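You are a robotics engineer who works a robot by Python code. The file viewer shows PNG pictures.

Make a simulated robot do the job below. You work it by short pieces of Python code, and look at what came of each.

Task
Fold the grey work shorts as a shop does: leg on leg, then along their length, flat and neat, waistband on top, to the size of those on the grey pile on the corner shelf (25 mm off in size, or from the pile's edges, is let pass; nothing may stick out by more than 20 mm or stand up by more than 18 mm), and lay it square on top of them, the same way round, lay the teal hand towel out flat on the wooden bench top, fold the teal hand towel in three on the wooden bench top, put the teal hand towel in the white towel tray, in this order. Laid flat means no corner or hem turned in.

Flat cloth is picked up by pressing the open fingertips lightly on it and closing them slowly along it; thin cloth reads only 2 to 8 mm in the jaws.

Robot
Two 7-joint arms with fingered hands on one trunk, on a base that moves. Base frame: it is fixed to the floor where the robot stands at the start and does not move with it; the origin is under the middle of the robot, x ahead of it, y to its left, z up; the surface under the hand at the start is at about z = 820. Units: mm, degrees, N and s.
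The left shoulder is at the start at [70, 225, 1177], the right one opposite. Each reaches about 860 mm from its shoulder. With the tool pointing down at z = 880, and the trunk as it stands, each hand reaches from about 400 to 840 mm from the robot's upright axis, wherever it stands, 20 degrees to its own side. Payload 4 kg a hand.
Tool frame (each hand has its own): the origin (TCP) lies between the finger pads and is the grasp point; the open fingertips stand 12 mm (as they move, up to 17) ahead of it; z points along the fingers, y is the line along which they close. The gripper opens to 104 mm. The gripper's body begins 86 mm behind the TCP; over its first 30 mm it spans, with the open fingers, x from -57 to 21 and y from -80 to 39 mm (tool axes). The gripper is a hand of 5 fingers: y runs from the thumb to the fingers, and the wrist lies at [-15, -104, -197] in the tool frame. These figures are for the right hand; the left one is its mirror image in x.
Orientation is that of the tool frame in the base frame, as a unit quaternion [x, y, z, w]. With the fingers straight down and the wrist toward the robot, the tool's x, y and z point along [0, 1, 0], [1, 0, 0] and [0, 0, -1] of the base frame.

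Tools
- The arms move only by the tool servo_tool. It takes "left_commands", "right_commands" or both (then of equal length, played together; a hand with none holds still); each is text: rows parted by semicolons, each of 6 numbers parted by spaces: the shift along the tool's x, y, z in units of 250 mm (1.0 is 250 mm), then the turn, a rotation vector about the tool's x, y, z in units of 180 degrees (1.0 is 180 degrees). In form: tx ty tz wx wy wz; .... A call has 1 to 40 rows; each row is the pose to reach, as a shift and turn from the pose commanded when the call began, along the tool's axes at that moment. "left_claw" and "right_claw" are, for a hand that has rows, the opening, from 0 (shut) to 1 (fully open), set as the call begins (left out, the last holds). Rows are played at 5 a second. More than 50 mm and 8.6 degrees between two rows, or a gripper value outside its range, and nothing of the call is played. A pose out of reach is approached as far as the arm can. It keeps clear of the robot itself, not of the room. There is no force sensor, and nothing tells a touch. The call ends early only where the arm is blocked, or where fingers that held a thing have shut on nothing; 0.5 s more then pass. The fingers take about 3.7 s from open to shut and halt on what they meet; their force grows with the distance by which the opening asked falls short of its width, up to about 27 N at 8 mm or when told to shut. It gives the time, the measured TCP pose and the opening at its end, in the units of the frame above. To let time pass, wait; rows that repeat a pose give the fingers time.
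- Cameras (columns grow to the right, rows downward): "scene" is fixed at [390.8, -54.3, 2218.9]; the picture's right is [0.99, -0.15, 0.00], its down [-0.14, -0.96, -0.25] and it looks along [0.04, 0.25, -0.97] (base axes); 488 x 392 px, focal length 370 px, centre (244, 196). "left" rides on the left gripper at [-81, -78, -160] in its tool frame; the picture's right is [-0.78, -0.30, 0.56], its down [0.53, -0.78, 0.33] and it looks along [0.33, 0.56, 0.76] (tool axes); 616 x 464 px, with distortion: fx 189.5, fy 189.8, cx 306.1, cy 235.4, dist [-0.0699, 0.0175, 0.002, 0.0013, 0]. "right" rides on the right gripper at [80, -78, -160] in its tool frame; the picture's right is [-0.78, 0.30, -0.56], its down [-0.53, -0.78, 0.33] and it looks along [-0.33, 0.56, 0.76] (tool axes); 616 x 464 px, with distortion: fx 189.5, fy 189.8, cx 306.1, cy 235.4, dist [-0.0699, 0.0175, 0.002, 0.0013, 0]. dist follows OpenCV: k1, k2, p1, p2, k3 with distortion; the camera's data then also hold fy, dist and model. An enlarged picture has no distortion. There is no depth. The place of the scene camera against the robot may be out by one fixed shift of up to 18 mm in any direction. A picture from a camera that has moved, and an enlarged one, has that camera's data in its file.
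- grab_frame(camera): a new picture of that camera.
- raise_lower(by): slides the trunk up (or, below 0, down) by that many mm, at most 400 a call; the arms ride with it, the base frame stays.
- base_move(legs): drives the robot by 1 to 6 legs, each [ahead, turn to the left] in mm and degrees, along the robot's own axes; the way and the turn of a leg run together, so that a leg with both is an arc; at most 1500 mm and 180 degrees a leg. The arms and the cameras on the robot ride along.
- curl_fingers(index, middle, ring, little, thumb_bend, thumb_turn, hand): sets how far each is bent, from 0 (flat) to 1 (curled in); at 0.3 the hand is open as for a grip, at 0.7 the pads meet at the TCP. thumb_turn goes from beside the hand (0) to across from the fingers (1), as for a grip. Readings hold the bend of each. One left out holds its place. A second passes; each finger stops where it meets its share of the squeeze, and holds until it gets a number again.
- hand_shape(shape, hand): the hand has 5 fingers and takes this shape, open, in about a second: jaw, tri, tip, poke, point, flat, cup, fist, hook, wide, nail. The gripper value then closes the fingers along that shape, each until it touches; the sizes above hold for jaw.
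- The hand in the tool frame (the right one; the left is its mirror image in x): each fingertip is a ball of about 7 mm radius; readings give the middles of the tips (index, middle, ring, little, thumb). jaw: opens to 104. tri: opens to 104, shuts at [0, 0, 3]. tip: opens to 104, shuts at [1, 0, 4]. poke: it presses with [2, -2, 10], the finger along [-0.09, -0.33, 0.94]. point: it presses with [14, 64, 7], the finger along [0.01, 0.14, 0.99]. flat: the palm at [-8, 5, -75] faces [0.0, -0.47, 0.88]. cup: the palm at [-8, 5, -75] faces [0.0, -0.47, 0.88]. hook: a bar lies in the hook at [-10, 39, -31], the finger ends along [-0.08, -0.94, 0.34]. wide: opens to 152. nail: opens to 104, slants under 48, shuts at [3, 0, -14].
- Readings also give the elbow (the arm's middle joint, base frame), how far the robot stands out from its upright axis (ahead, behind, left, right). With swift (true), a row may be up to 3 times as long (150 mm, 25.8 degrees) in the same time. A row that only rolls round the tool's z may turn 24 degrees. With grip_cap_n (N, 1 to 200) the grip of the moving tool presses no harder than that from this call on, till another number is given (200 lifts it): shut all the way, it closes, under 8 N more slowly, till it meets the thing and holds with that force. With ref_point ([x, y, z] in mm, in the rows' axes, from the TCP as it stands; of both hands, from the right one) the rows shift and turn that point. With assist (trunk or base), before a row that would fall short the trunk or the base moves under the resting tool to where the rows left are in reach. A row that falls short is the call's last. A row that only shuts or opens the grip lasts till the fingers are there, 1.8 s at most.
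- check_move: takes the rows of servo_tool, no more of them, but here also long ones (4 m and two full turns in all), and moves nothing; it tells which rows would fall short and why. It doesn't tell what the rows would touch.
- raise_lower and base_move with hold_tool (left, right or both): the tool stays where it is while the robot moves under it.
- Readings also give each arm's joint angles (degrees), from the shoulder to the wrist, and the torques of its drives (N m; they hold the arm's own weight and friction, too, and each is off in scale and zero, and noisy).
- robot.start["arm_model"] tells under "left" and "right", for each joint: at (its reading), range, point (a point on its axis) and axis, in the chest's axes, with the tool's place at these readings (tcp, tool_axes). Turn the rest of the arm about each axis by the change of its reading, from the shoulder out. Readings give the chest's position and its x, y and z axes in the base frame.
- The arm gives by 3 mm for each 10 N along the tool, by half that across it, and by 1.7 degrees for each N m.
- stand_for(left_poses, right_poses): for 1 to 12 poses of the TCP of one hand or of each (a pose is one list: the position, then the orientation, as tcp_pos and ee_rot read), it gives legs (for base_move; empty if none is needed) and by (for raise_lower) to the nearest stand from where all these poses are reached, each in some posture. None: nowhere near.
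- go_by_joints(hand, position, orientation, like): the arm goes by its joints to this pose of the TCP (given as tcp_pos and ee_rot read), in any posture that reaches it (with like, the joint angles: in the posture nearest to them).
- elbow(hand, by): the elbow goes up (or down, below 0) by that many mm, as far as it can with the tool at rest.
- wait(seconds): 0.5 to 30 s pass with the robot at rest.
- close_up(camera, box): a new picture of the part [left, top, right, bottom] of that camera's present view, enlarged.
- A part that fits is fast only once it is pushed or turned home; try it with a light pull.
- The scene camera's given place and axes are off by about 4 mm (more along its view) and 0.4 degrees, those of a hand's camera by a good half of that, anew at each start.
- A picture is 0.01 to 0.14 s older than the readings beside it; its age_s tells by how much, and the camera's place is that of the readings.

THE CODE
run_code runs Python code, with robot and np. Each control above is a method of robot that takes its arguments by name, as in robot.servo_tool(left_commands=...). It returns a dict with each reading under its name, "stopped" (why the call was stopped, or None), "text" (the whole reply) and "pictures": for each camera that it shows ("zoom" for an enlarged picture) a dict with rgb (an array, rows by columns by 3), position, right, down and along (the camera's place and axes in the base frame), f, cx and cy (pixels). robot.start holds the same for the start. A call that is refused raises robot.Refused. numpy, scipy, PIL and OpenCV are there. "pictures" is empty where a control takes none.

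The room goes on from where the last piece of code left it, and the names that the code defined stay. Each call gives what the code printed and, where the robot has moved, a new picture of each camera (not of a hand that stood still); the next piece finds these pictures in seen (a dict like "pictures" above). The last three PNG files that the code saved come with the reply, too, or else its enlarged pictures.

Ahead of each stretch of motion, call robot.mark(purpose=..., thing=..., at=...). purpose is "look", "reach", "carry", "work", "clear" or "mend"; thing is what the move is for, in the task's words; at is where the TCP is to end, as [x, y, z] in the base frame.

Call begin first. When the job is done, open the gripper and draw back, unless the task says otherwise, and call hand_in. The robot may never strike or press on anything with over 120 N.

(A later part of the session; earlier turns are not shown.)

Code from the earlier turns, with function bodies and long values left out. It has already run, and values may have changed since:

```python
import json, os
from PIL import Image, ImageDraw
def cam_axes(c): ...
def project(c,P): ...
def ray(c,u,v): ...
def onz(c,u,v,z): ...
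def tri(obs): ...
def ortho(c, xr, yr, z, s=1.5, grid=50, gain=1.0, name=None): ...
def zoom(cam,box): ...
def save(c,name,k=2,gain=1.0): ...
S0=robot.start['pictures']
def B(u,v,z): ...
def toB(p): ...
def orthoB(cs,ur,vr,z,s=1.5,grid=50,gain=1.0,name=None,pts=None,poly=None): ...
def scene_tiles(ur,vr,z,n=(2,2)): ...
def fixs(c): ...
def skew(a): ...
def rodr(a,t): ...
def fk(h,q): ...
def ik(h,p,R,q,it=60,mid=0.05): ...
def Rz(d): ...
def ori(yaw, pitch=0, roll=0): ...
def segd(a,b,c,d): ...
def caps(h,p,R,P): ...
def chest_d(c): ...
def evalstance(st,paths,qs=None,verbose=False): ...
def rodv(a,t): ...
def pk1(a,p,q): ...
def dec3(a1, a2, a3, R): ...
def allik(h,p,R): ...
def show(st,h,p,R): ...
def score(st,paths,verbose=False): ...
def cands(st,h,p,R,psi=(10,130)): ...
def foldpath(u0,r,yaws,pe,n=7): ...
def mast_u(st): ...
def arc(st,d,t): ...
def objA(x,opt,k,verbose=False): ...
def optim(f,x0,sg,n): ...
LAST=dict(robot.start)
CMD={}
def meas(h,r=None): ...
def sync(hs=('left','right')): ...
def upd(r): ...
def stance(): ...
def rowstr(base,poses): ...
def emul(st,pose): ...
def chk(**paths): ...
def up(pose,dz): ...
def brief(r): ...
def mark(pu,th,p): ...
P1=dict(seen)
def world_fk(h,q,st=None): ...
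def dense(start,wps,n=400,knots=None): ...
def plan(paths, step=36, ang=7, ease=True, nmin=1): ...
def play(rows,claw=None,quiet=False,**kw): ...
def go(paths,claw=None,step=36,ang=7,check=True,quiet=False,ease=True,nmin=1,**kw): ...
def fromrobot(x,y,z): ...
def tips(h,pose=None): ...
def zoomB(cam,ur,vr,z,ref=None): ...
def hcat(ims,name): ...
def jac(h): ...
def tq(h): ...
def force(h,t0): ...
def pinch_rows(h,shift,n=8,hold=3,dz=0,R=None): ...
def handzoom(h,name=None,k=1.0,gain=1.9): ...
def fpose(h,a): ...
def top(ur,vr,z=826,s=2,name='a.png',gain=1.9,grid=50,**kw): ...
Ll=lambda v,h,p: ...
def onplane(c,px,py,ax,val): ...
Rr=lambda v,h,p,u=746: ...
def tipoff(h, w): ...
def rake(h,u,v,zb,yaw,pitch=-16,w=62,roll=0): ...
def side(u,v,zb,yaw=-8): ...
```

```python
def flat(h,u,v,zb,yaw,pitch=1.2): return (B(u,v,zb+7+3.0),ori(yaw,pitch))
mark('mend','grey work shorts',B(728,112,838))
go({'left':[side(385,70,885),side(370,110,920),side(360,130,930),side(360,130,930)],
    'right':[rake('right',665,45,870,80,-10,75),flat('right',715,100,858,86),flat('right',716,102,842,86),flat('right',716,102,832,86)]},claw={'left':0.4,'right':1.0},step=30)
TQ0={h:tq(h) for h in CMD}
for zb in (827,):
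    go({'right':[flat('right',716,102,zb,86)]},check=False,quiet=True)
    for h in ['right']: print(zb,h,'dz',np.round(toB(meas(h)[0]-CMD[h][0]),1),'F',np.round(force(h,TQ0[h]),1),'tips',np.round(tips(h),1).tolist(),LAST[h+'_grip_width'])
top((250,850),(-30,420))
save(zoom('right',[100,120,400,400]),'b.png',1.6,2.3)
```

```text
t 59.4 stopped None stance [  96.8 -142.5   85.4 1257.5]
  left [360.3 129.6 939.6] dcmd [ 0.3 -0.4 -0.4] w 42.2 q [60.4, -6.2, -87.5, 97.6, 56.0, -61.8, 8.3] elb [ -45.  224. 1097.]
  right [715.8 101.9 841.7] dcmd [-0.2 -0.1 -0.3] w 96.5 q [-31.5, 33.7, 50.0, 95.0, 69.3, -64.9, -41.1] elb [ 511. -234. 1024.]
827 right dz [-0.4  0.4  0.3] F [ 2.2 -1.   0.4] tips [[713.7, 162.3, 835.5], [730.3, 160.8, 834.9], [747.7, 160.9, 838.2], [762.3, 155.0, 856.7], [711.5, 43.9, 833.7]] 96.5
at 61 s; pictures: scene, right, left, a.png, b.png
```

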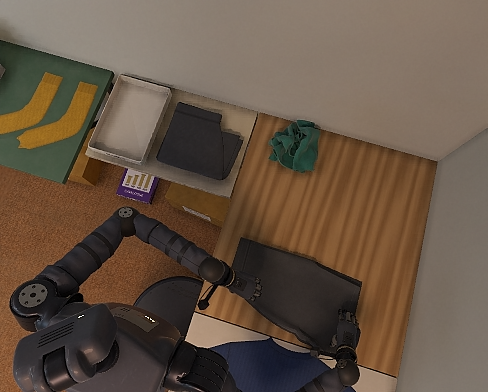

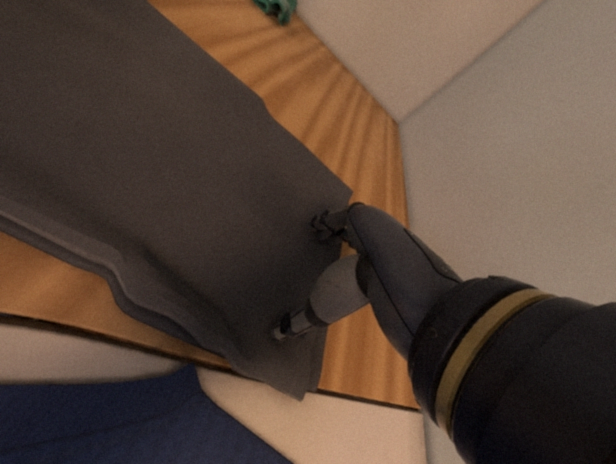

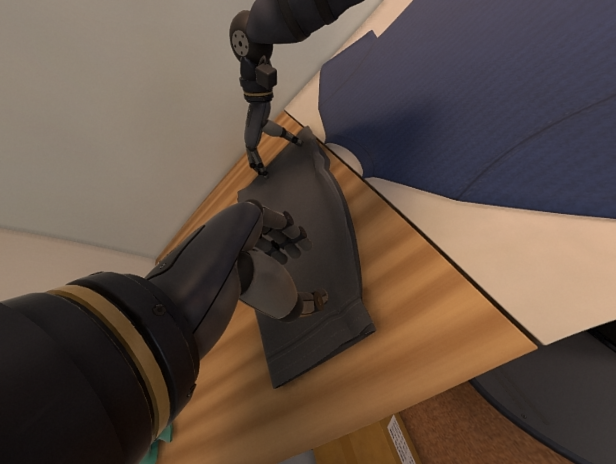

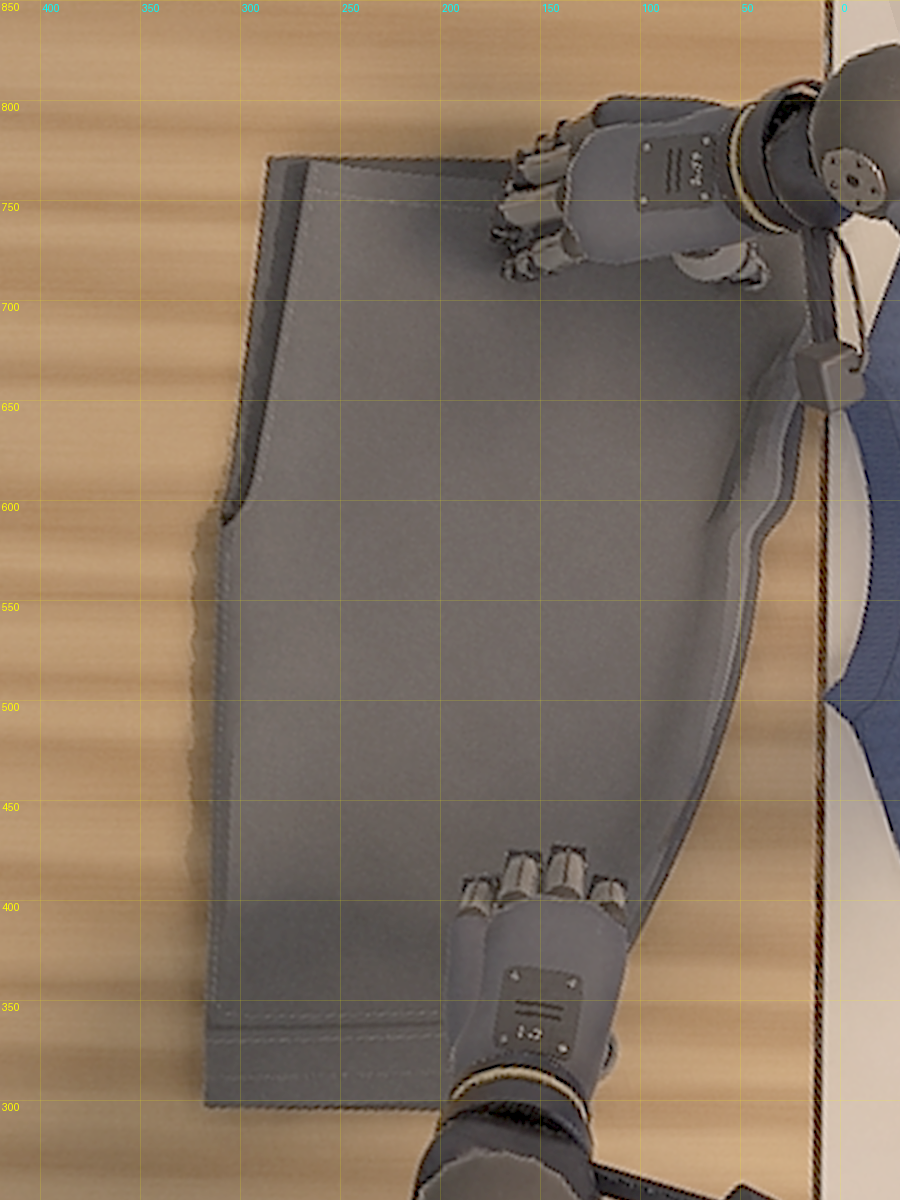

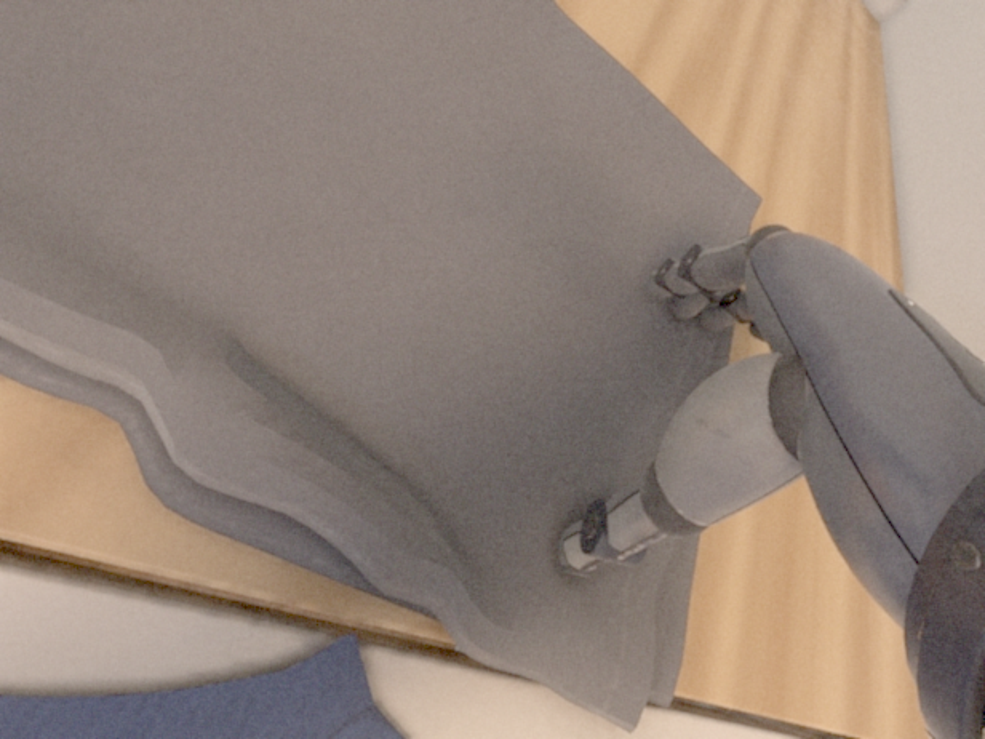

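```python
go({'right':[flat('right',718,104,826.3,86,0.5),flat('right',730,115,826.3,86,0.5)]},step=4,check=False)
top((250,850),(-30,420))
save(zoom('right',[100,120,400,400]),'b.png',1.6,2.3)
```

```text
t 64.5 stopped None stance [  96.4 -142.1   85.4 1257.4]
  left [360.1 129.8 939.5] dcmd [ 0.1 -0.2 -0.5] w 42.2 q [60.3, -6.2, -87.5, 97.6, 56.0, -61.9, 8.3] elb [ -45.  224. 1097.]
  right [729.3 114.8 836.4] dcmd [-0.7 -0.2  0.1] w 96.1 q [-28.6, 36.1, 47.8, 90.7, 68.9, -64.4, -41.8] elb [ 523. -218. 1025.]
at 65 s; pictures: scene, right, a.png, b.png
```

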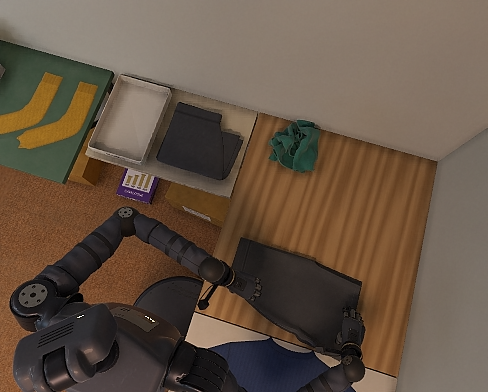

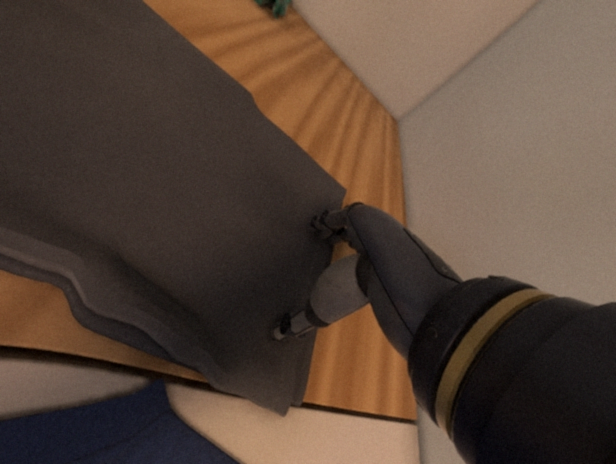

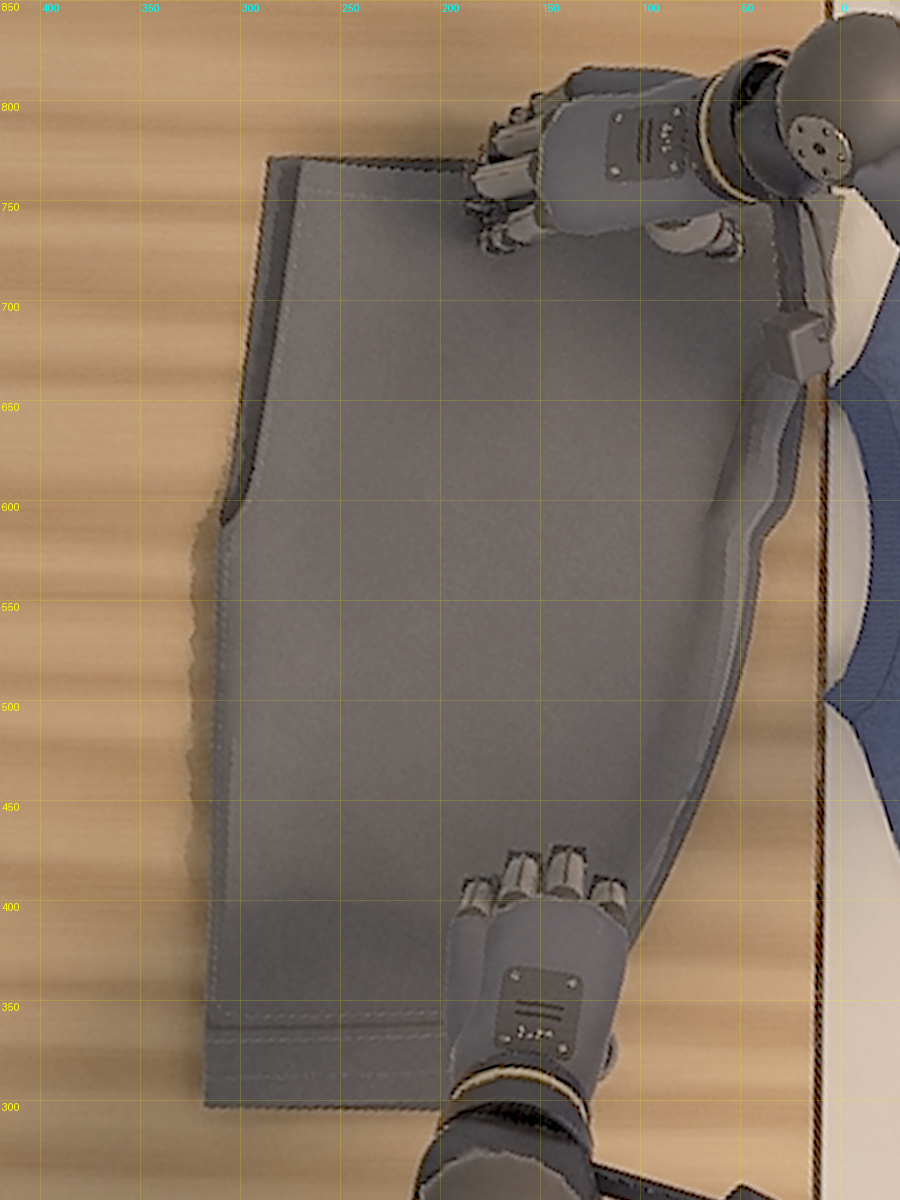

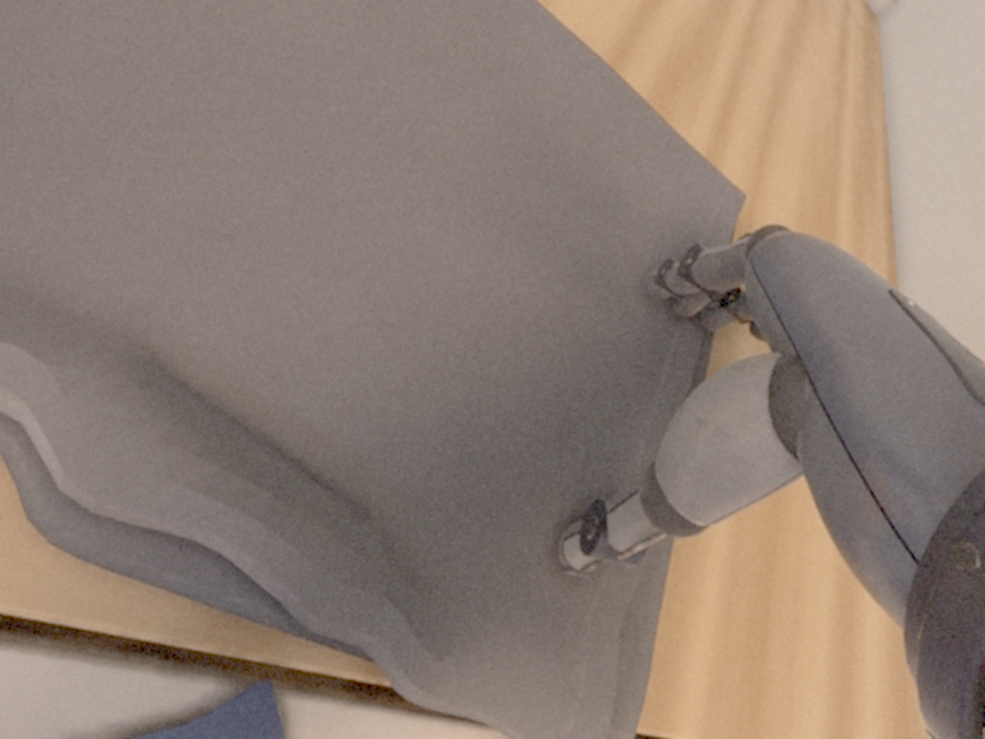

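```python
go({'right':[flat('right',730,115,824.3,86,0.5),flat('right',740,125,824.3,86,0.5)]},step=4,check=False)
top((250,850),(-30,420))
save(zoom('right',[60,120,400,440]),'b.png',1.6,2.3)
```

```text
t 69.0 stopped None stance [  96.1 -142.3   85.4 1257.4]
  left [359.8 129.7 939.6] dcmd [-0.2 -0.3 -0.4] w 42.2 q [60.3, -6.2, -87.5, 97.6, 56.0, -61.9, 8.3] elb [ -45.  224. 1097.]
  right [739.1 124.8 834.9] dcmd [-0.9 -0.2  0.6] w 94.2 q [-26.4, 37.8, 46.5, 87.5, 69.2, -64.0, -42.6] elb [ 531. -207. 1026.]
at 70 s; pictures: scene, right, a.png, b.png
```

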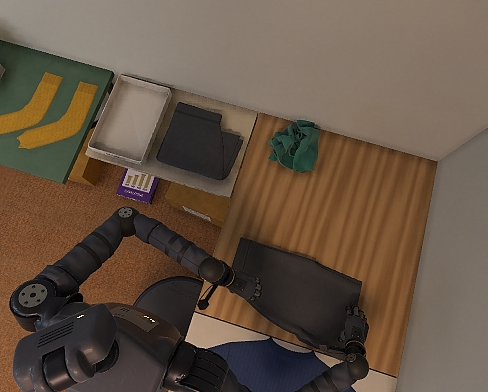

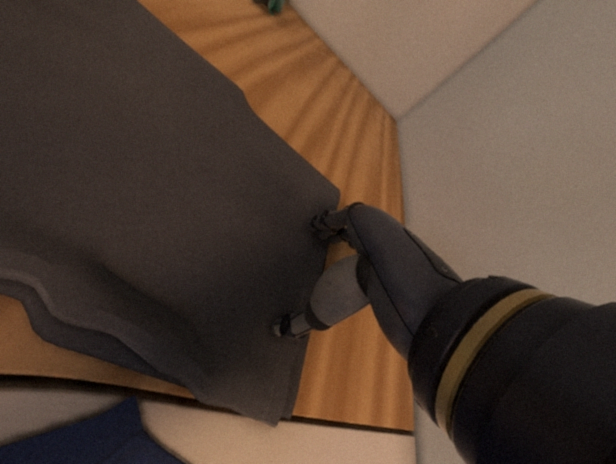

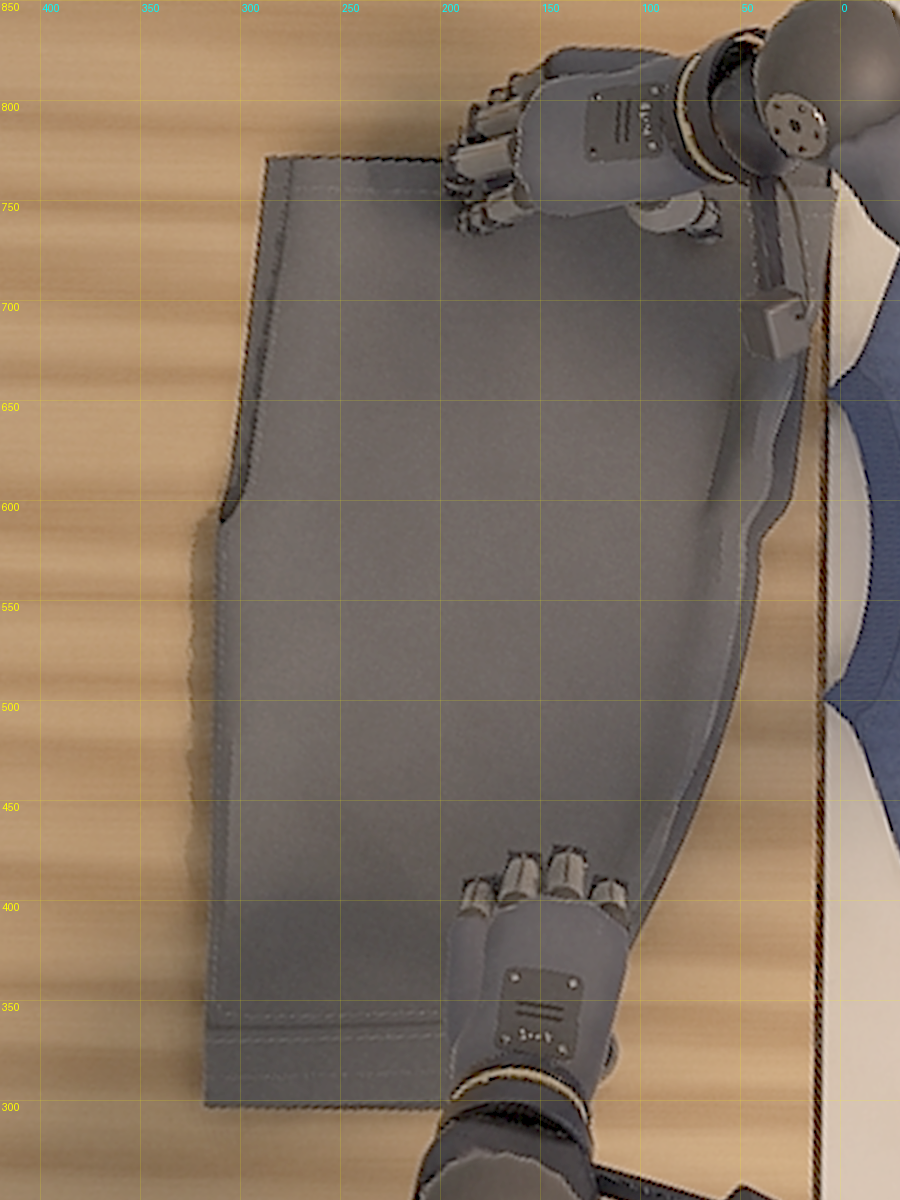

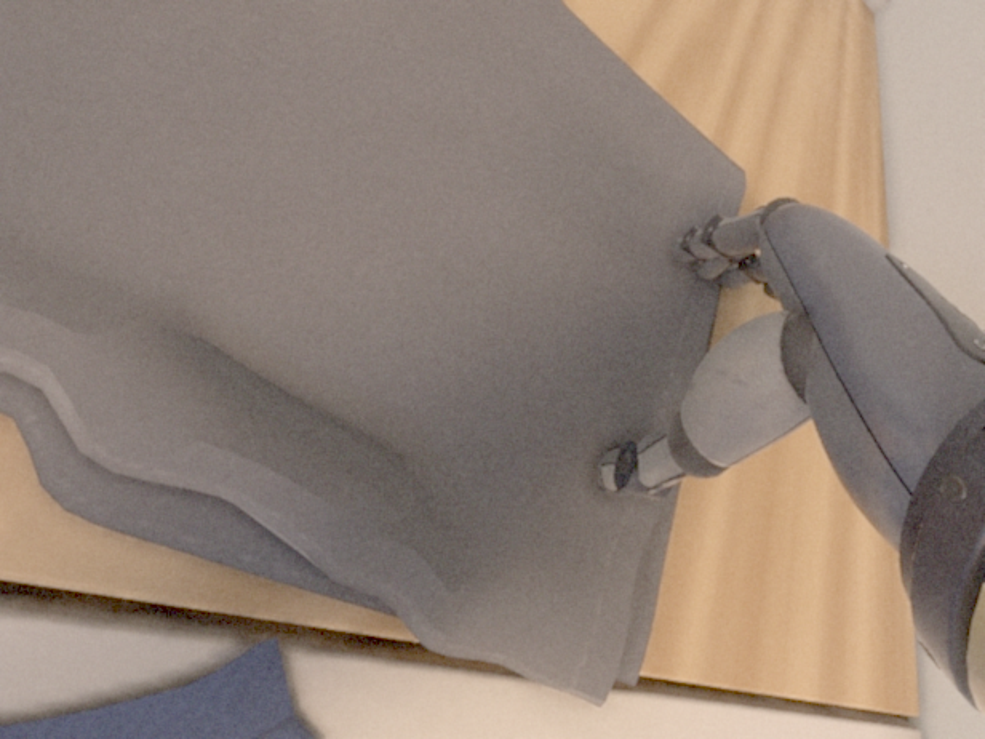

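```python
cs=zoomB('scene',(520,720),(0,120),828);cr=zoomB('right',(520,720),(0,120),828);cl=zoomB('left',(520,720),(0,120),828)
hcat([orthoB(c,(480,760),(-10,130),824,s=3.2,grid=20,gain=2.3) for c in (cs,cr,cl)],'a.png')
save(cl[1],'b.png',1.6,2.3)
for c in (cs,cr,cl): print(np.round(toB(c[0]['position'])))
```

```text
[ 366.  124. 2219.]
[654.  51. 994.]
[ 270.   60. 1099.]
at 72 s; pictures: a.png, b.png
```

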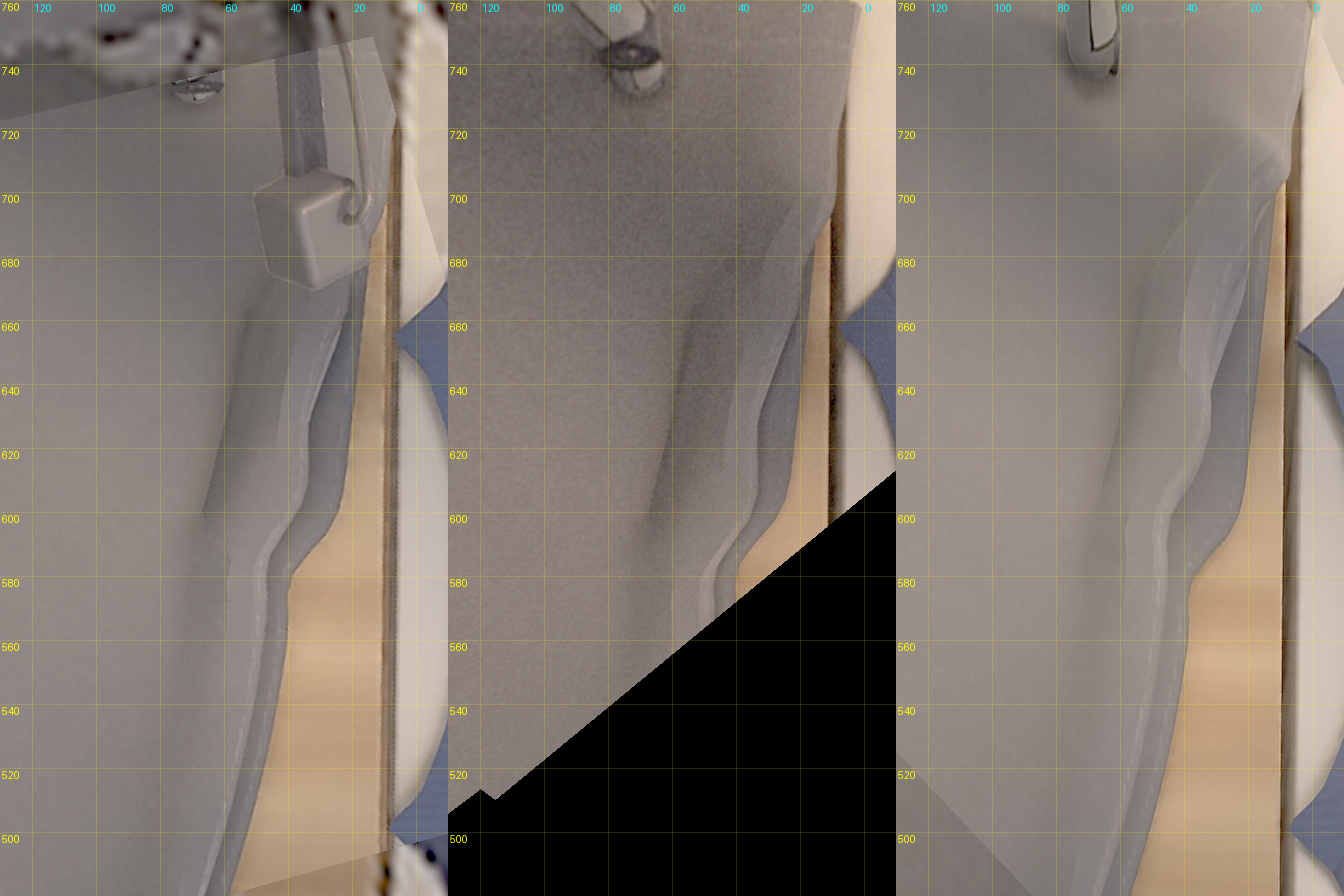

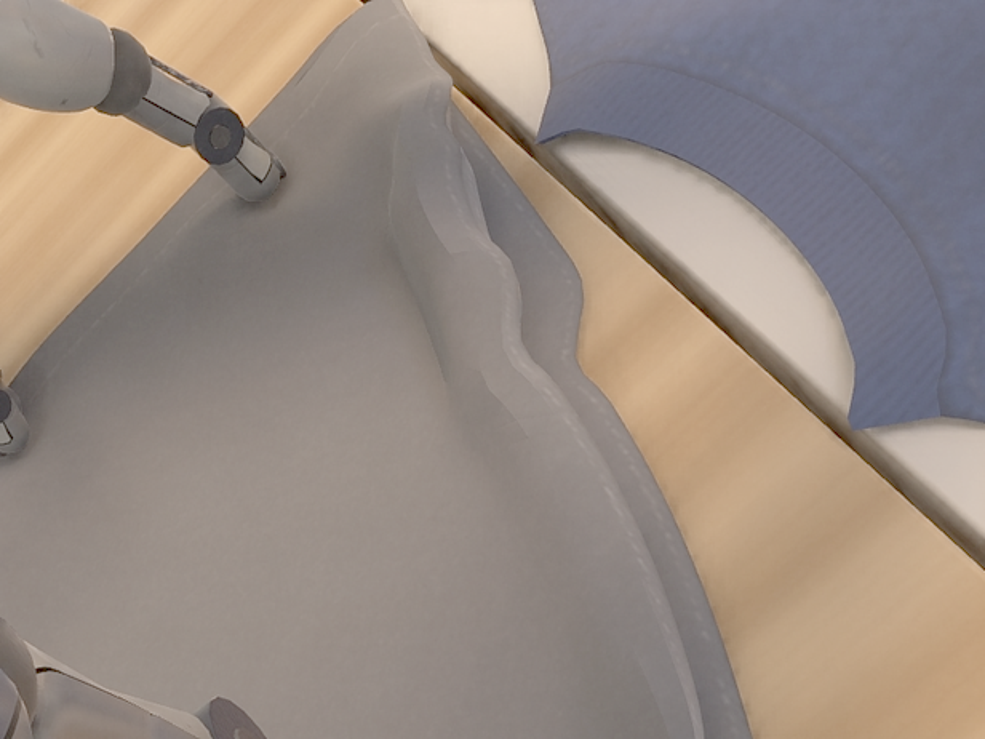

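```python
A0=fixs(S0['scene']);A1=fixs(P1['scene'])
save(dict(rgb=S0['scene']['rgb'][260:350,10:100]),'a.png',7,2);save(dict(rgb=P1['scene']['rgb'][270:360,85:175]),'b.png',7,2)
hcat([Image.open('a.png'),Image.open('b.png')],'a.png');os.remove('b.png')
def Bp(u,v,h,yaw,p,roll=0): return (B(u,v,829+h),ori(yaw,p,roll))
def pathB(v,yaw0,yaw1): return [Bp(315,v,2,yaw0,5),Bp(400,v,90,yaw0,10),Bp(490,v,180,yaw0,15),Bp(585,v,240,yaw0,20),Bp(700,v,135,yaw1,30),Bp(832,v,17,yaw1,40)]
PB={'left':pathB(287,-26,-24),'right':pathB(152,28,26)}
for st1,st2 in[((10,150,0,1257),(10,150,0,1150)),((20,150,0,1257),(120,150,0,1257)),((100,150,0,1330),(100,150,0,1230)),((70,150,0,1280),(70,150,0,1280))]:
    print(st1,st2);score(st1,{h:PB[h][:4] for h in PB},True);score(st2,{h:PB[h][3:] for h in PB},True)
```

```text
(10, 150, 0, 1257) (10, 150, 0, 1150)
0 left 7 12 [-33.  16. -13. 137.  10. -59.  -6.]
0 right 16 36 [ 17.  30. -77. 128. -11. -77.  55.]
  arms 14
1 left 5 12 [-13.  12.  -9. 139.  17. -78.  -7.]
1 right 13 12 [  3.  11. -42. 131.  -4. -81.  18.]
  arms 27
2 left 11 12 [ 11.  10.  -7. 133.  23. -90.  -4.]
2 right 18 12 [ 19.   2. -32. 126.   6. -88.  10.]
  arms 38
3 left 26 12 [ 28.  10.  -7. 118.  27. -87.  -5.]
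3 right 32 30 [ 40.  11. -36. 112.  19. -80.  20.]
  arms 49
0 left 27 42 [ 53.  33. -27. 117.  46. -85.  22.]
0 right 33 60 [ 71.  25. -55. 111.  41. -80.  43.]
  arms 49
1 left 48 36 [ 41.  25. -26.  96.  35. -55.   8.]
1 right 51 90 [ 83.  28. -93.  90.  24. -40.  70.]
  arms 55
2 left 18 12 [ 49.   5. -11.  43.  67. -24. -58.]
2 right 7 12 [ 54.  -7. -19.  32.  60. -14. -51.]
  arms 67
(20, 150, 0, 1257) (120, 150, 0, 1257)
0 left 6 12 [-35.  17. -13. 138.   9. -58.  -5.]
0 right 15 42 [ 23.  31. -86. 129. -11. -79.  63.]
  arms 14
1 left 3 12 [-15.  12.  -9. 141.  17. -77.  -7.]
1 right 12 12 [  2.  12. -44. 132.  -5. -81.  19.]
  arms 27
2 left 9 12 [ 10.  10.  -7. 135.  23. -90.  -4.]
2 right 16 12 [ 18.   3. -33. 128.   5. -89.  11.]
  arms 38
3 left 24 12 [ 27.  10.  -7. 120.  27. -88.  -4.]
3 right 30 24 [ 36.   7. -32. 114.  16. -83.  16.]
  arms 49
0 left 4 12 [ 16.  11.  -5. 140.  26. -96.   0.]
0 right 11 12 [ 23.   0. -32. 133.   5. -95.  11.]
  arms 49
1 left 31 12 [  9.  10.  -7. 113.  26. -55. -13.]
1 right 36 30 [ 24.  16. -40. 108.   4. -52.  25.]
  arms 55
2 left 49 60 [ 37.  27. -55.  64. -73.  -5. 121.]
2 right 38 72 [ 50.  15. -80.  58. -54. -20. 117.]
  arms 67
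(100, 150, 0, 1330) (100, 150, 0, 1230)
0 left 16 12 [-45.  30. -25. 128. -12. -35.  20.]
0 right 14 12 [  2.  31. -84. 121. -31. -69.  64.]
  arms 14
1 left 5 12 [-38.  15. -11. 139.  12. -53.  -9.]
1 right 12 42 [ 23.  32. -87. 131. -17. -78.  65.]
  arms 27
2 left 2 12 [-15.  12.  -7. 142.  19. -73.  -8.]
2 right 10 12 [  2.  12. -43. 134.  -6. -77.  19.]
  arms 38
3 left 11 12 [  6.  11.  -6. 133.  24. -79.  -7.]
3 right 18 12 [ 14.   5. -32. 126.   4. -79.  10.]
  arms 49
0 left 7 12 [  24.   11.   -6.  137.   28. -100.    2.]
0 right 14 12 [ 29.  -2. -29. 130.   8. -98.  11.]
  arms 49
1 left 32 12 [ 15.  10.  -7. 112.  26. -59. -11.]
1 right 38 36 [ 32.  18. -43. 106.   8. -54.  29.]
  arms 55
2 left 48 54 [ 38.  25. -49.  63.  22.  -3.  23.]
2 right 37 66 [ 50.  14. -73.  57. -45. -16. 103.]
  arms 67
(70, 150, 0, 1280) (70, 150, 0, 1280)
0 left 7 12 [-45.  23. -17. 137.   2. -46.   2.]
0 right -1 24 [ 10.  31. -84. 129. -23. -77.  60.]
  arms 14
1 left none
1 right 8 24 [  7.  24. -61. 136. -11. -80.  39.]
2 left 2 12 [ -2.  11.  -7. 142.  21. -86.  -4.]
2 right 10 12 [ 10.   6. -38. 134.  -0. -87.  14.]
  arms 38
3 left 14 12 [ 18.  10.  -6. 130.  26. -88.  -4.]
3 right 21 12 [ 24.   1. -29. 123.   8. -86.   8.]
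  arms 49
0 left 14 12 [ 18.  10.  -6. 130.  26. -88.  -4.]
0 right 21 12 [ 24.   1. -29. 123.   8. -86.   8.]
  arms 49
1 left 44 30 [ 19.  22. -21. 100.  28. -43.   1.]
1 right 49 60 [ 46.  26. -66.  95.   3. -42.  55.]
  arms 55
2 left 13 12 [ 37.   4. -10.  38. 104. -20. -99.]
2 right 3 12 [  44.   -7.  -21.   25.  139.  -12. -131.]
  arms 67
at 72 s; pictures: a.png
```

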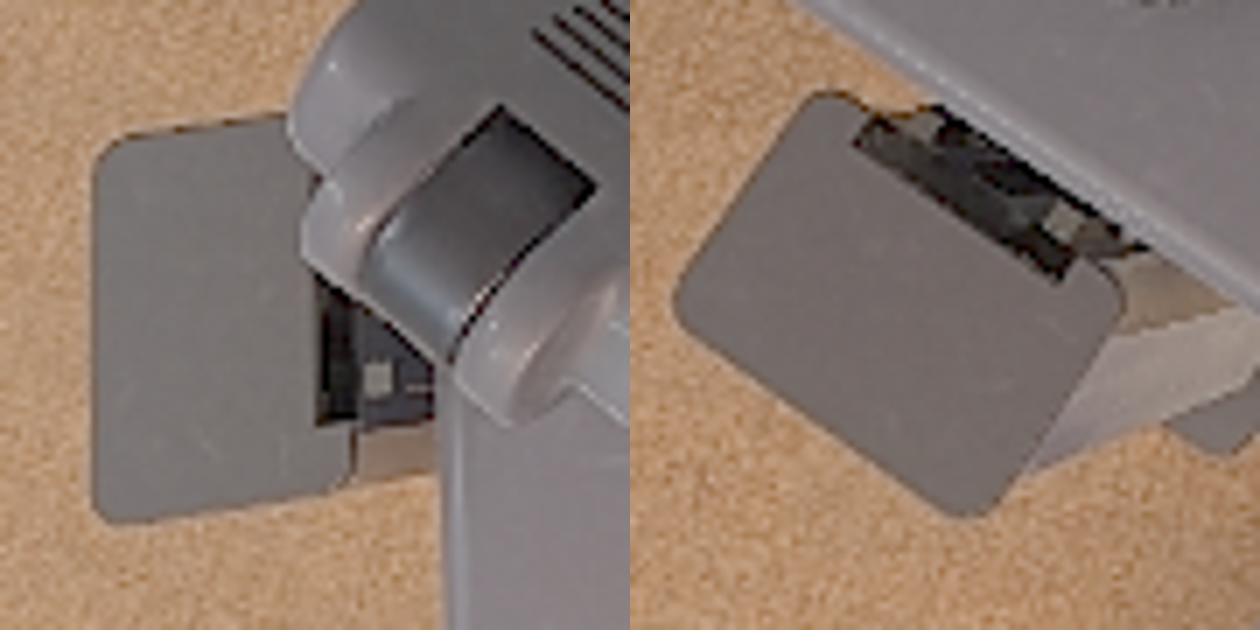

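```python
pa=[(10+92/7,260+145/7),(10+92/7,260+528/7),(10+355/7,260+485/7)]
pb=[(85+(662-630)/7,270+310/7),(85+(972-630)/7,270+532/7),(85+(1135-630)/7,270+292/7)]
for z in(1400,1500,1600,1700):
    print(z,[np.round(onz(A0,*p,z)[:2]) for p in pa],[np.round((Rz(49.6).T@(onz(A1,*p,z)-np.array([170.3,35.6,0])))[:2]) for p in pb])
```

```text
1400 [array([-84.,  53.]), array([-83., -59.]), array([ -6., -58.])] [array([-130.,   40.]), array([-131.,  -76.]), array([-50., -78.])]
1500 [array([-26.,  42.]), array([-26., -57.]), array([ 42., -56.])] [array([-104.,    9.]), array([-105.,  -93.]), array([-34., -94.])]
1600 [array([31., 30.]), array([ 31., -55.]), array([ 90., -54.])] [array([-79., -22.]), array([ -79., -110.]), array([ -18., -111.])]
1700 [array([88., 19.]), array([ 88., -53.]), array([137., -52.])] [array([-53., -53.]), array([ -54., -126.]), array([  -2., -127.])]
at 72 s; pictures: none, as the robot has not moved
```

```python
def mast_u(st):
    u,v,hd,zc=st;a=np.radians(hd)
    return max(u+x*np.cos(a)-y*np.sin(a) for x in(-168,-65) for y in(-68,68))
zc=stance()[3];B1=(5,85,14,zc);B2=arc(B1,115,-9);print(B2)
def pathB(v,yaw0,yaw1): return [Bp(315,v,2,yaw0,5),Bp(400,v,90,yaw0,10),Bp(490,v,180,yaw0,15),Bp(585,v,240,yaw0,20),Bp(660,v,175,yaw1,26),Bp(750,v,90,yaw1,33),Bp(832,v,17,yaw1,40)]
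PB={'left':pathB(287,-26,-24),'right':pathB(152,28,26)}
score(B1,{h:PB[h][:5] for h in PB},True);score(B2,{h:PB[h][4:] for h in PB},True)
pre={h:emul(B1,up(PB[h][0],80)) for h in PB}
viaR=[up(CMD['right'],45),(fromrobot(400,-450,930),ori(92,3)),(fromrobot(400,-220,925),ori(96,4)),pre['right']]
viaL=[(fromrobot(310,-200,940),ori(5,2)),(fromrobot(350,-60,935),ori(25,3)),(fromrobot(360,60,920),ori(40,4)),pre['left']]
full={'right':viaR,'left':viaL}
for h in PB: full[h]=full[h]+[emul(B1,p) for p in PB[h][:5]]+[emul(B2,p) for p in PB[h][4:]]
chk(**full)
```

```text
(np.float64(118.30627194868053), np.float64(103.96096717318106), 5, np.float64(1257.4))
0 left 15 12 [-21.  12. -10. 129.  25. -68. -25.]
0 right 17 36 [ 19.  27. -80. 127. -16. -87.  68.]
  arms 14
1 left 15 12 [ -1.  11. -11. 129.  28. -81. -17.]
1 right 12 12 [  2.  12. -43. 132. -13. -85.  29.]
  arms 27
2 left 24 12 [ 20.   8. -12. 120.  31. -87. -12.]
2 right 15 12 [ 16.   4. -29. 129.  -3. -92.  17.]
  arms 38
3 left 41 36 [ 44.  22. -31. 103.  44. -70.   3.]
3 right 27 18 [ 32.   7. -24. 117.   7. -87.  16.]
  arms 49
4 left 56 84 [ 73.  33. -85.  84.  46. -24.  34.]
4 right 42 36 [ 35.  20. -36. 102.   8. -61.  31.]
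  arms 49
0 left 24 12 [ 13.  10.  -5. 120.  31. -70. -13.]
0 right 26 18 [ 20.   7. -35. 118.  -1. -70.  20.]
  arms 49
1 left 52 48 [ 27.  32. -37.  92.  34. -26.   7.]
1 right 51 78 [ 57.  28. -87.  93. -12. -45.  86.]
  arms 59
2 left 35 30 [ 32.  14. -26.  56.  97. -16. -75.]
2 right 39 84 [ 56.  16. -93.  59. -45. -30. 121.]
  arms 67
every row is in reach
at 74 s; pictures: scene
```

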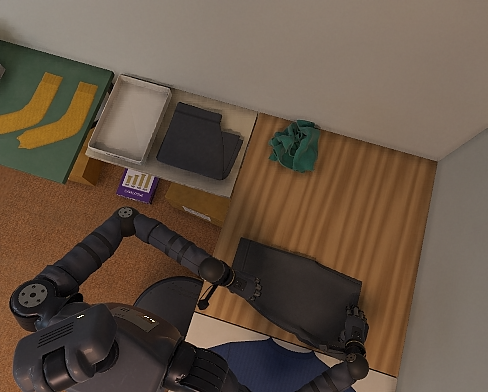

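```python
mark('reach','grey work shorts',B(315,152,832))
go({'right':viaR,'left':viaL},claw={'left':0.44,'right':0.40},step=42)
r=upd(robot.base_move(legs=[[256,0],[0,-71.4],[-115,0]]));sync();brief(r)
top((250,850),(-30,420))
```

```text
t 78.9 stopped None stance [  96.1 -142.    85.4 1257.2]
  left [  2.9 215.8 911.4] dcmd [-0.5 -0.   0.4] w 44.8 q [39.3, 62.2, -77.1, 141.0, 21.1, -55.4, 47.1] elb [-396.   79. 1128.]
  right [130.9 173.5 911.7] dcmd [-0.4  0.6  0.7] w 42.9 q [-1.2, 12.3, -55.8, 137.6, -22.1, -94.5, 36.1] elb [380. -91. 931.]
t 86.1 stopped None stance [   4.5   89.4   13.5 1257.4]
  left [315.9 288.7 911.7] dcmd [0. 0. 0.] w 44.8 q [39.2, 62.1, -77.1, 141.0, 20.9, -55.5, 47.1] elb [  64.  625. 1127.]
  right [315.2 154.3 912.5] dcmd [0. 0. 0.] w 42.9 q [6.7, 17.0, -62.2, 137.7, -18.4, -97.7, 45.2] elb [ 191. -179.  940.]
at 86 s; pictures: scene, right, left, a.png
```

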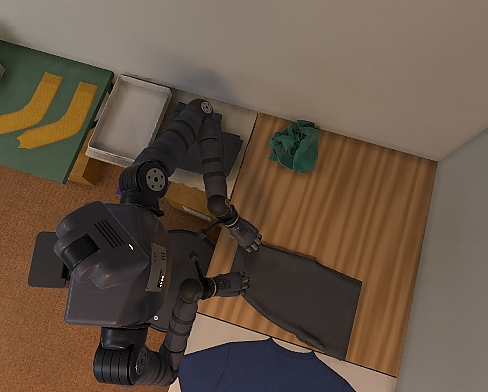

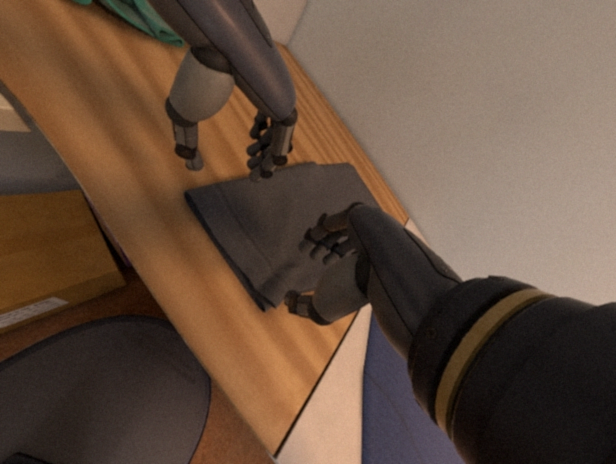

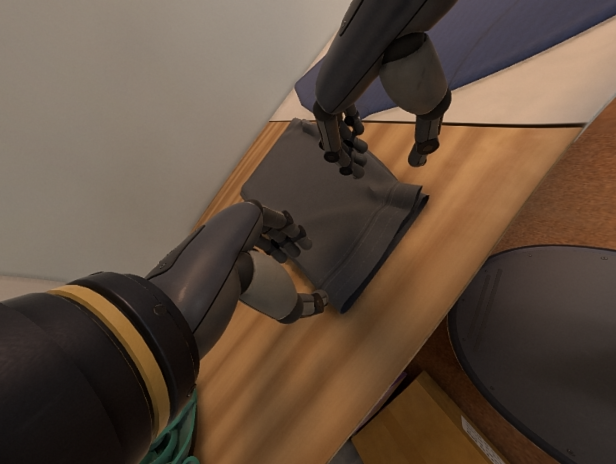

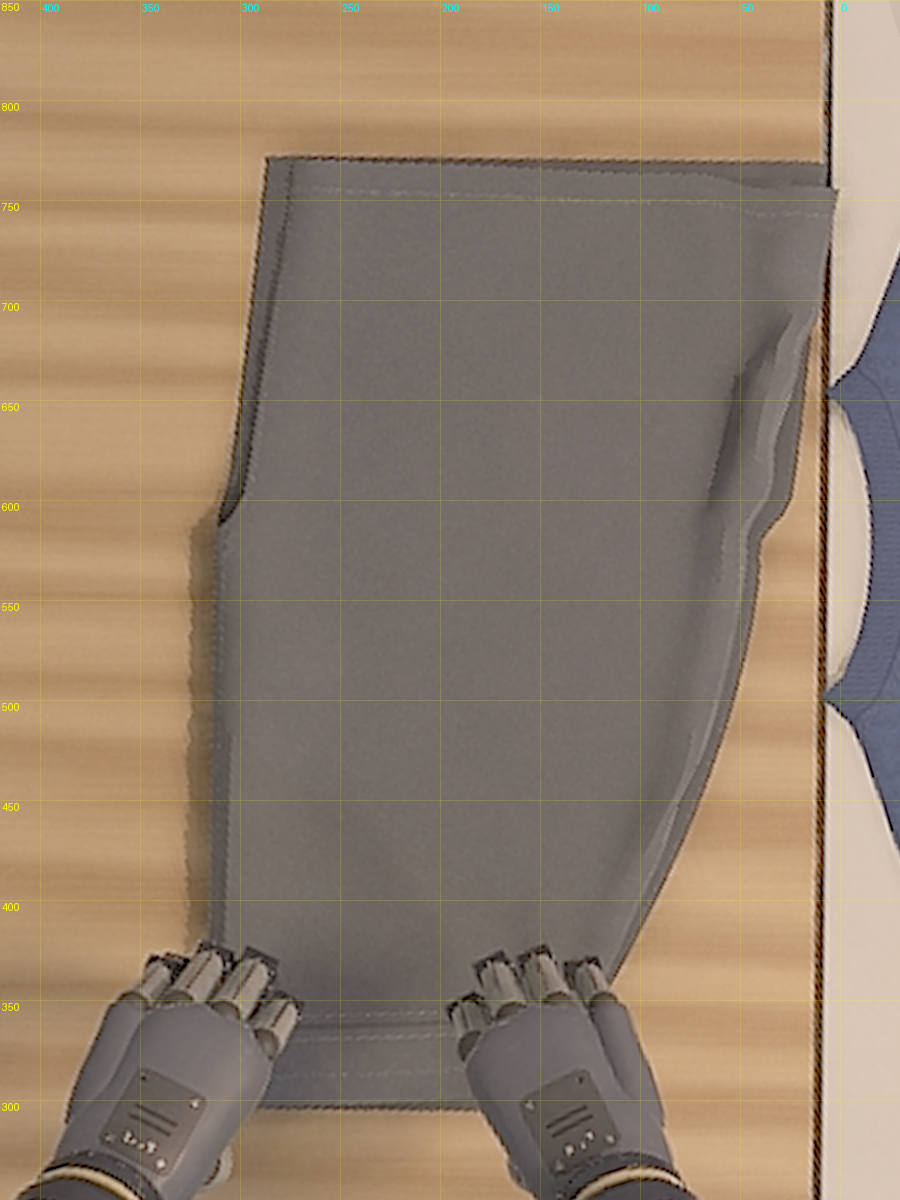

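```python
cR=zoomB('right',(260,390),(110,340),822);cL=zoomB('left',(260,390),(110,340),822)
pts=np.r_[tips('left'),tips('right')]
a=orthoB(cL,(260,390),(110,340),822,s=4,grid=20,gain=2.1,pts=pts,name='a.png');b=orthoB(cR,(260,390),(110,340),822,s=4,grid=20,gain=2.1,pts=pts,name='b.png')
save(cL[1],'c.png',1.6,2.2)
print(np.round(tips('left')),np.round(tips('right')))
```

```text
[[341. 269. 910.]
 [348. 286. 911.]
 [355. 300. 915.]
 [362. 313. 926.]
 [289. 302. 906.]] [[338. 173. 911.]
 [346. 158. 911.]
 [352. 143. 915.]
 [360. 129. 927.]
 [290. 141. 908.]]
at 86 s; pictures: a.png, b.png, c.png
```

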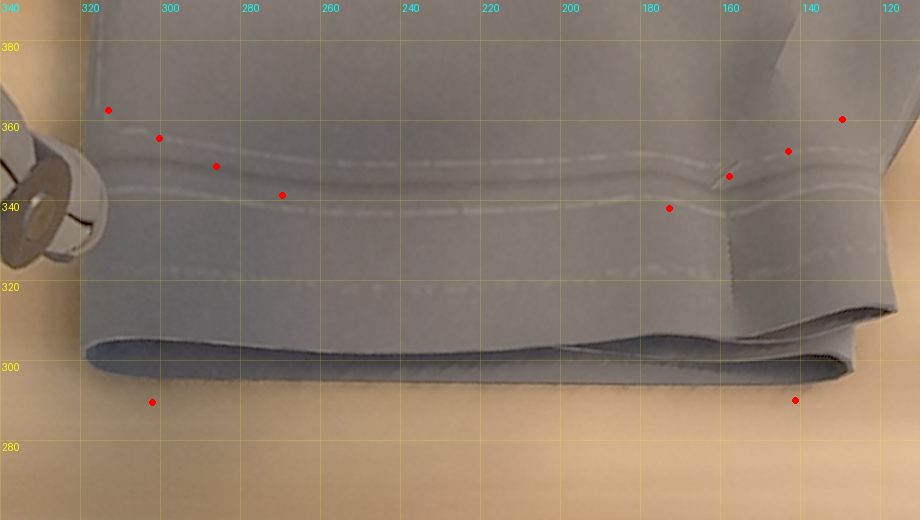

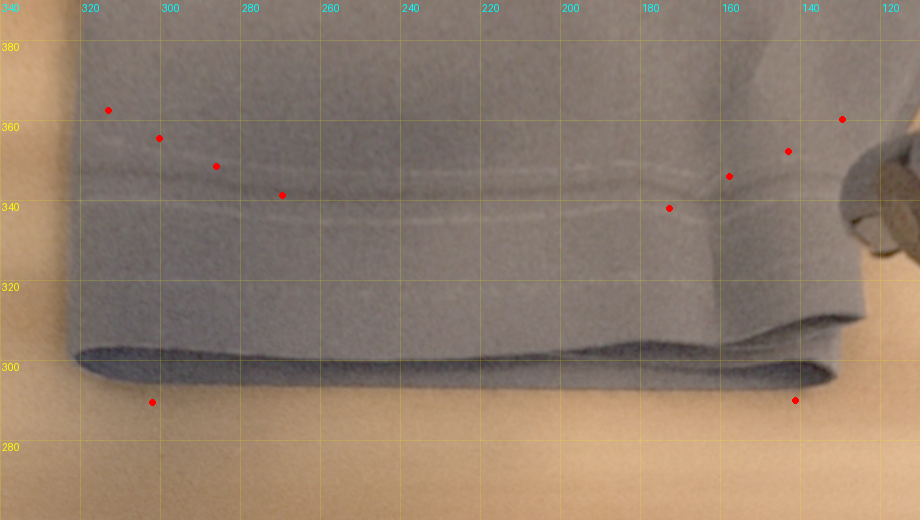

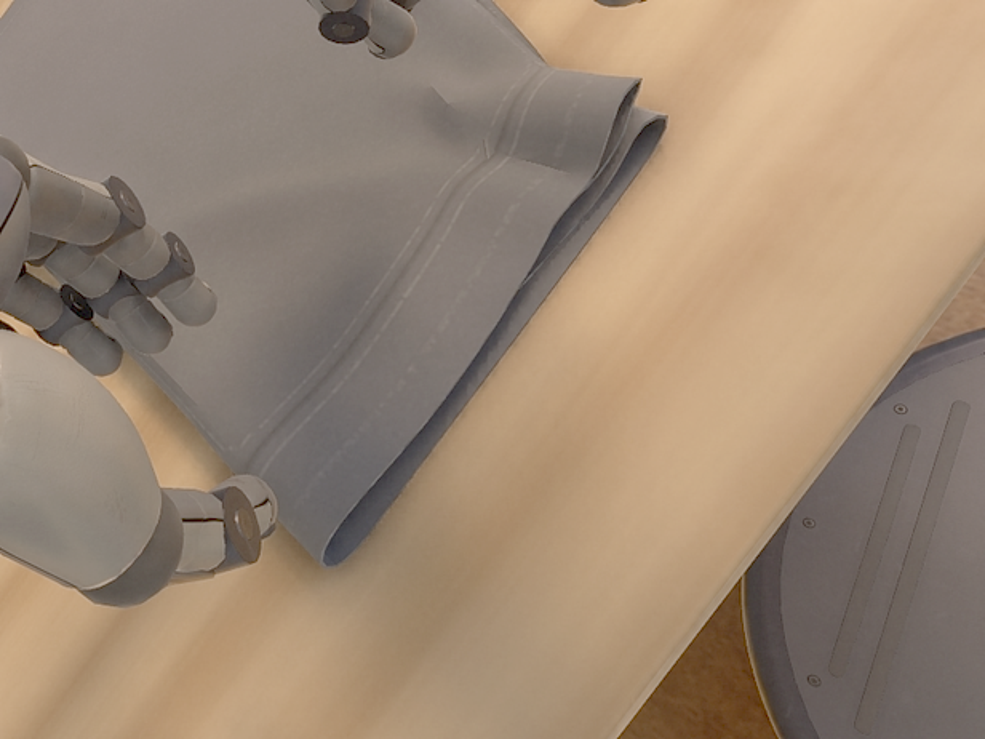

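```python
mark('reach','grey work shorts',B(311,154,832))
go({'left':[(B(311,286,860),ori(-26,5)),(B(311,286,833),ori(-26,5))],'right':[(B(311,154,860),ori(28,5)),(B(311,154,832.3),ori(28,5))]},step=20)
print(np.round(tips('left'),1),np.round(tips('right'),1))
mark('work','grey work shorts',B(328,163,832))
play({'left':pinch_rows('left',20,n=8,hold=3),'right':pinch_rows('right',19,n=8,hold=3)},claw={'left':0,'right':0})
hcat([handzoom('left'),handzoom('right')],'a.png');print(LAST['left_fingertips'],LAST['right_fingertips'])
```

```text
t 87.7 stopped None stance [   4.9   89.3   13.5 1258.2]
  left [311.9 286.  834.6] dcmd [ 0.9 -0.   1.6] w 45.2 q [29.2, 58.2, -79.2, 130.8, 7.5, -47.7, 49.7] elb [  52.  610. 1094.]
  right [311.7 154.4 834.1] dcmd [0.7 0.4 1.8] w 42.9 q [2.1, 22.4, -64.4, 127.3, -21.9, -81.9, 52.4] elb [ 172. -215.  947.]
[[335.6 267.  832.7]
 [342.2 283.8 833.6]
 [351.1 297.8 837.9]
 [357.9 310.6 849.3]
 [285.2 298.9 829. ]] [[334.3 172.9 832.5]
 [342.3 158.  832.2]
 [348.6 143.4 836.2]
 [356.8 129.8 848.3]
 [288.3 139.8 829.5]]
t 90.3 stopped None stance [   4.8   88.9   13.5 1258. ]
  left [330.3 275.8 836.7] dcmd [ 1.3 -1.4  3.7] w 0.0 q [31.4, 55.1, -78.9, 128.7, 10.4, -48.6, 48.2] elb [  68.  602. 1085.]
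  right [328.7 163.4 835.6] dcmd [1.  0.5 3.3] w 2.7 q [4.2, 20.9, -62.9, 125.4, -19.6, -81.6, 51.2] elb [ 181. -204.  945.]
[[-6.4, 3.5, 4.4], [11.5, 4.3, 3.8], [27.8, 0.6, -0.1], [43.0, 2.3, -11.5], [-0.8, -11.5, 3.7]] [[7.8, 10.1, 4.1], [-10.3, 8.8, 4.2], [-27.8, 4.4, 0.1], [-43.0, 6.5, -11.0], [2.7, -8.2, 3.2]]
at 90 s; pictures: scene, right, left, a.png
```

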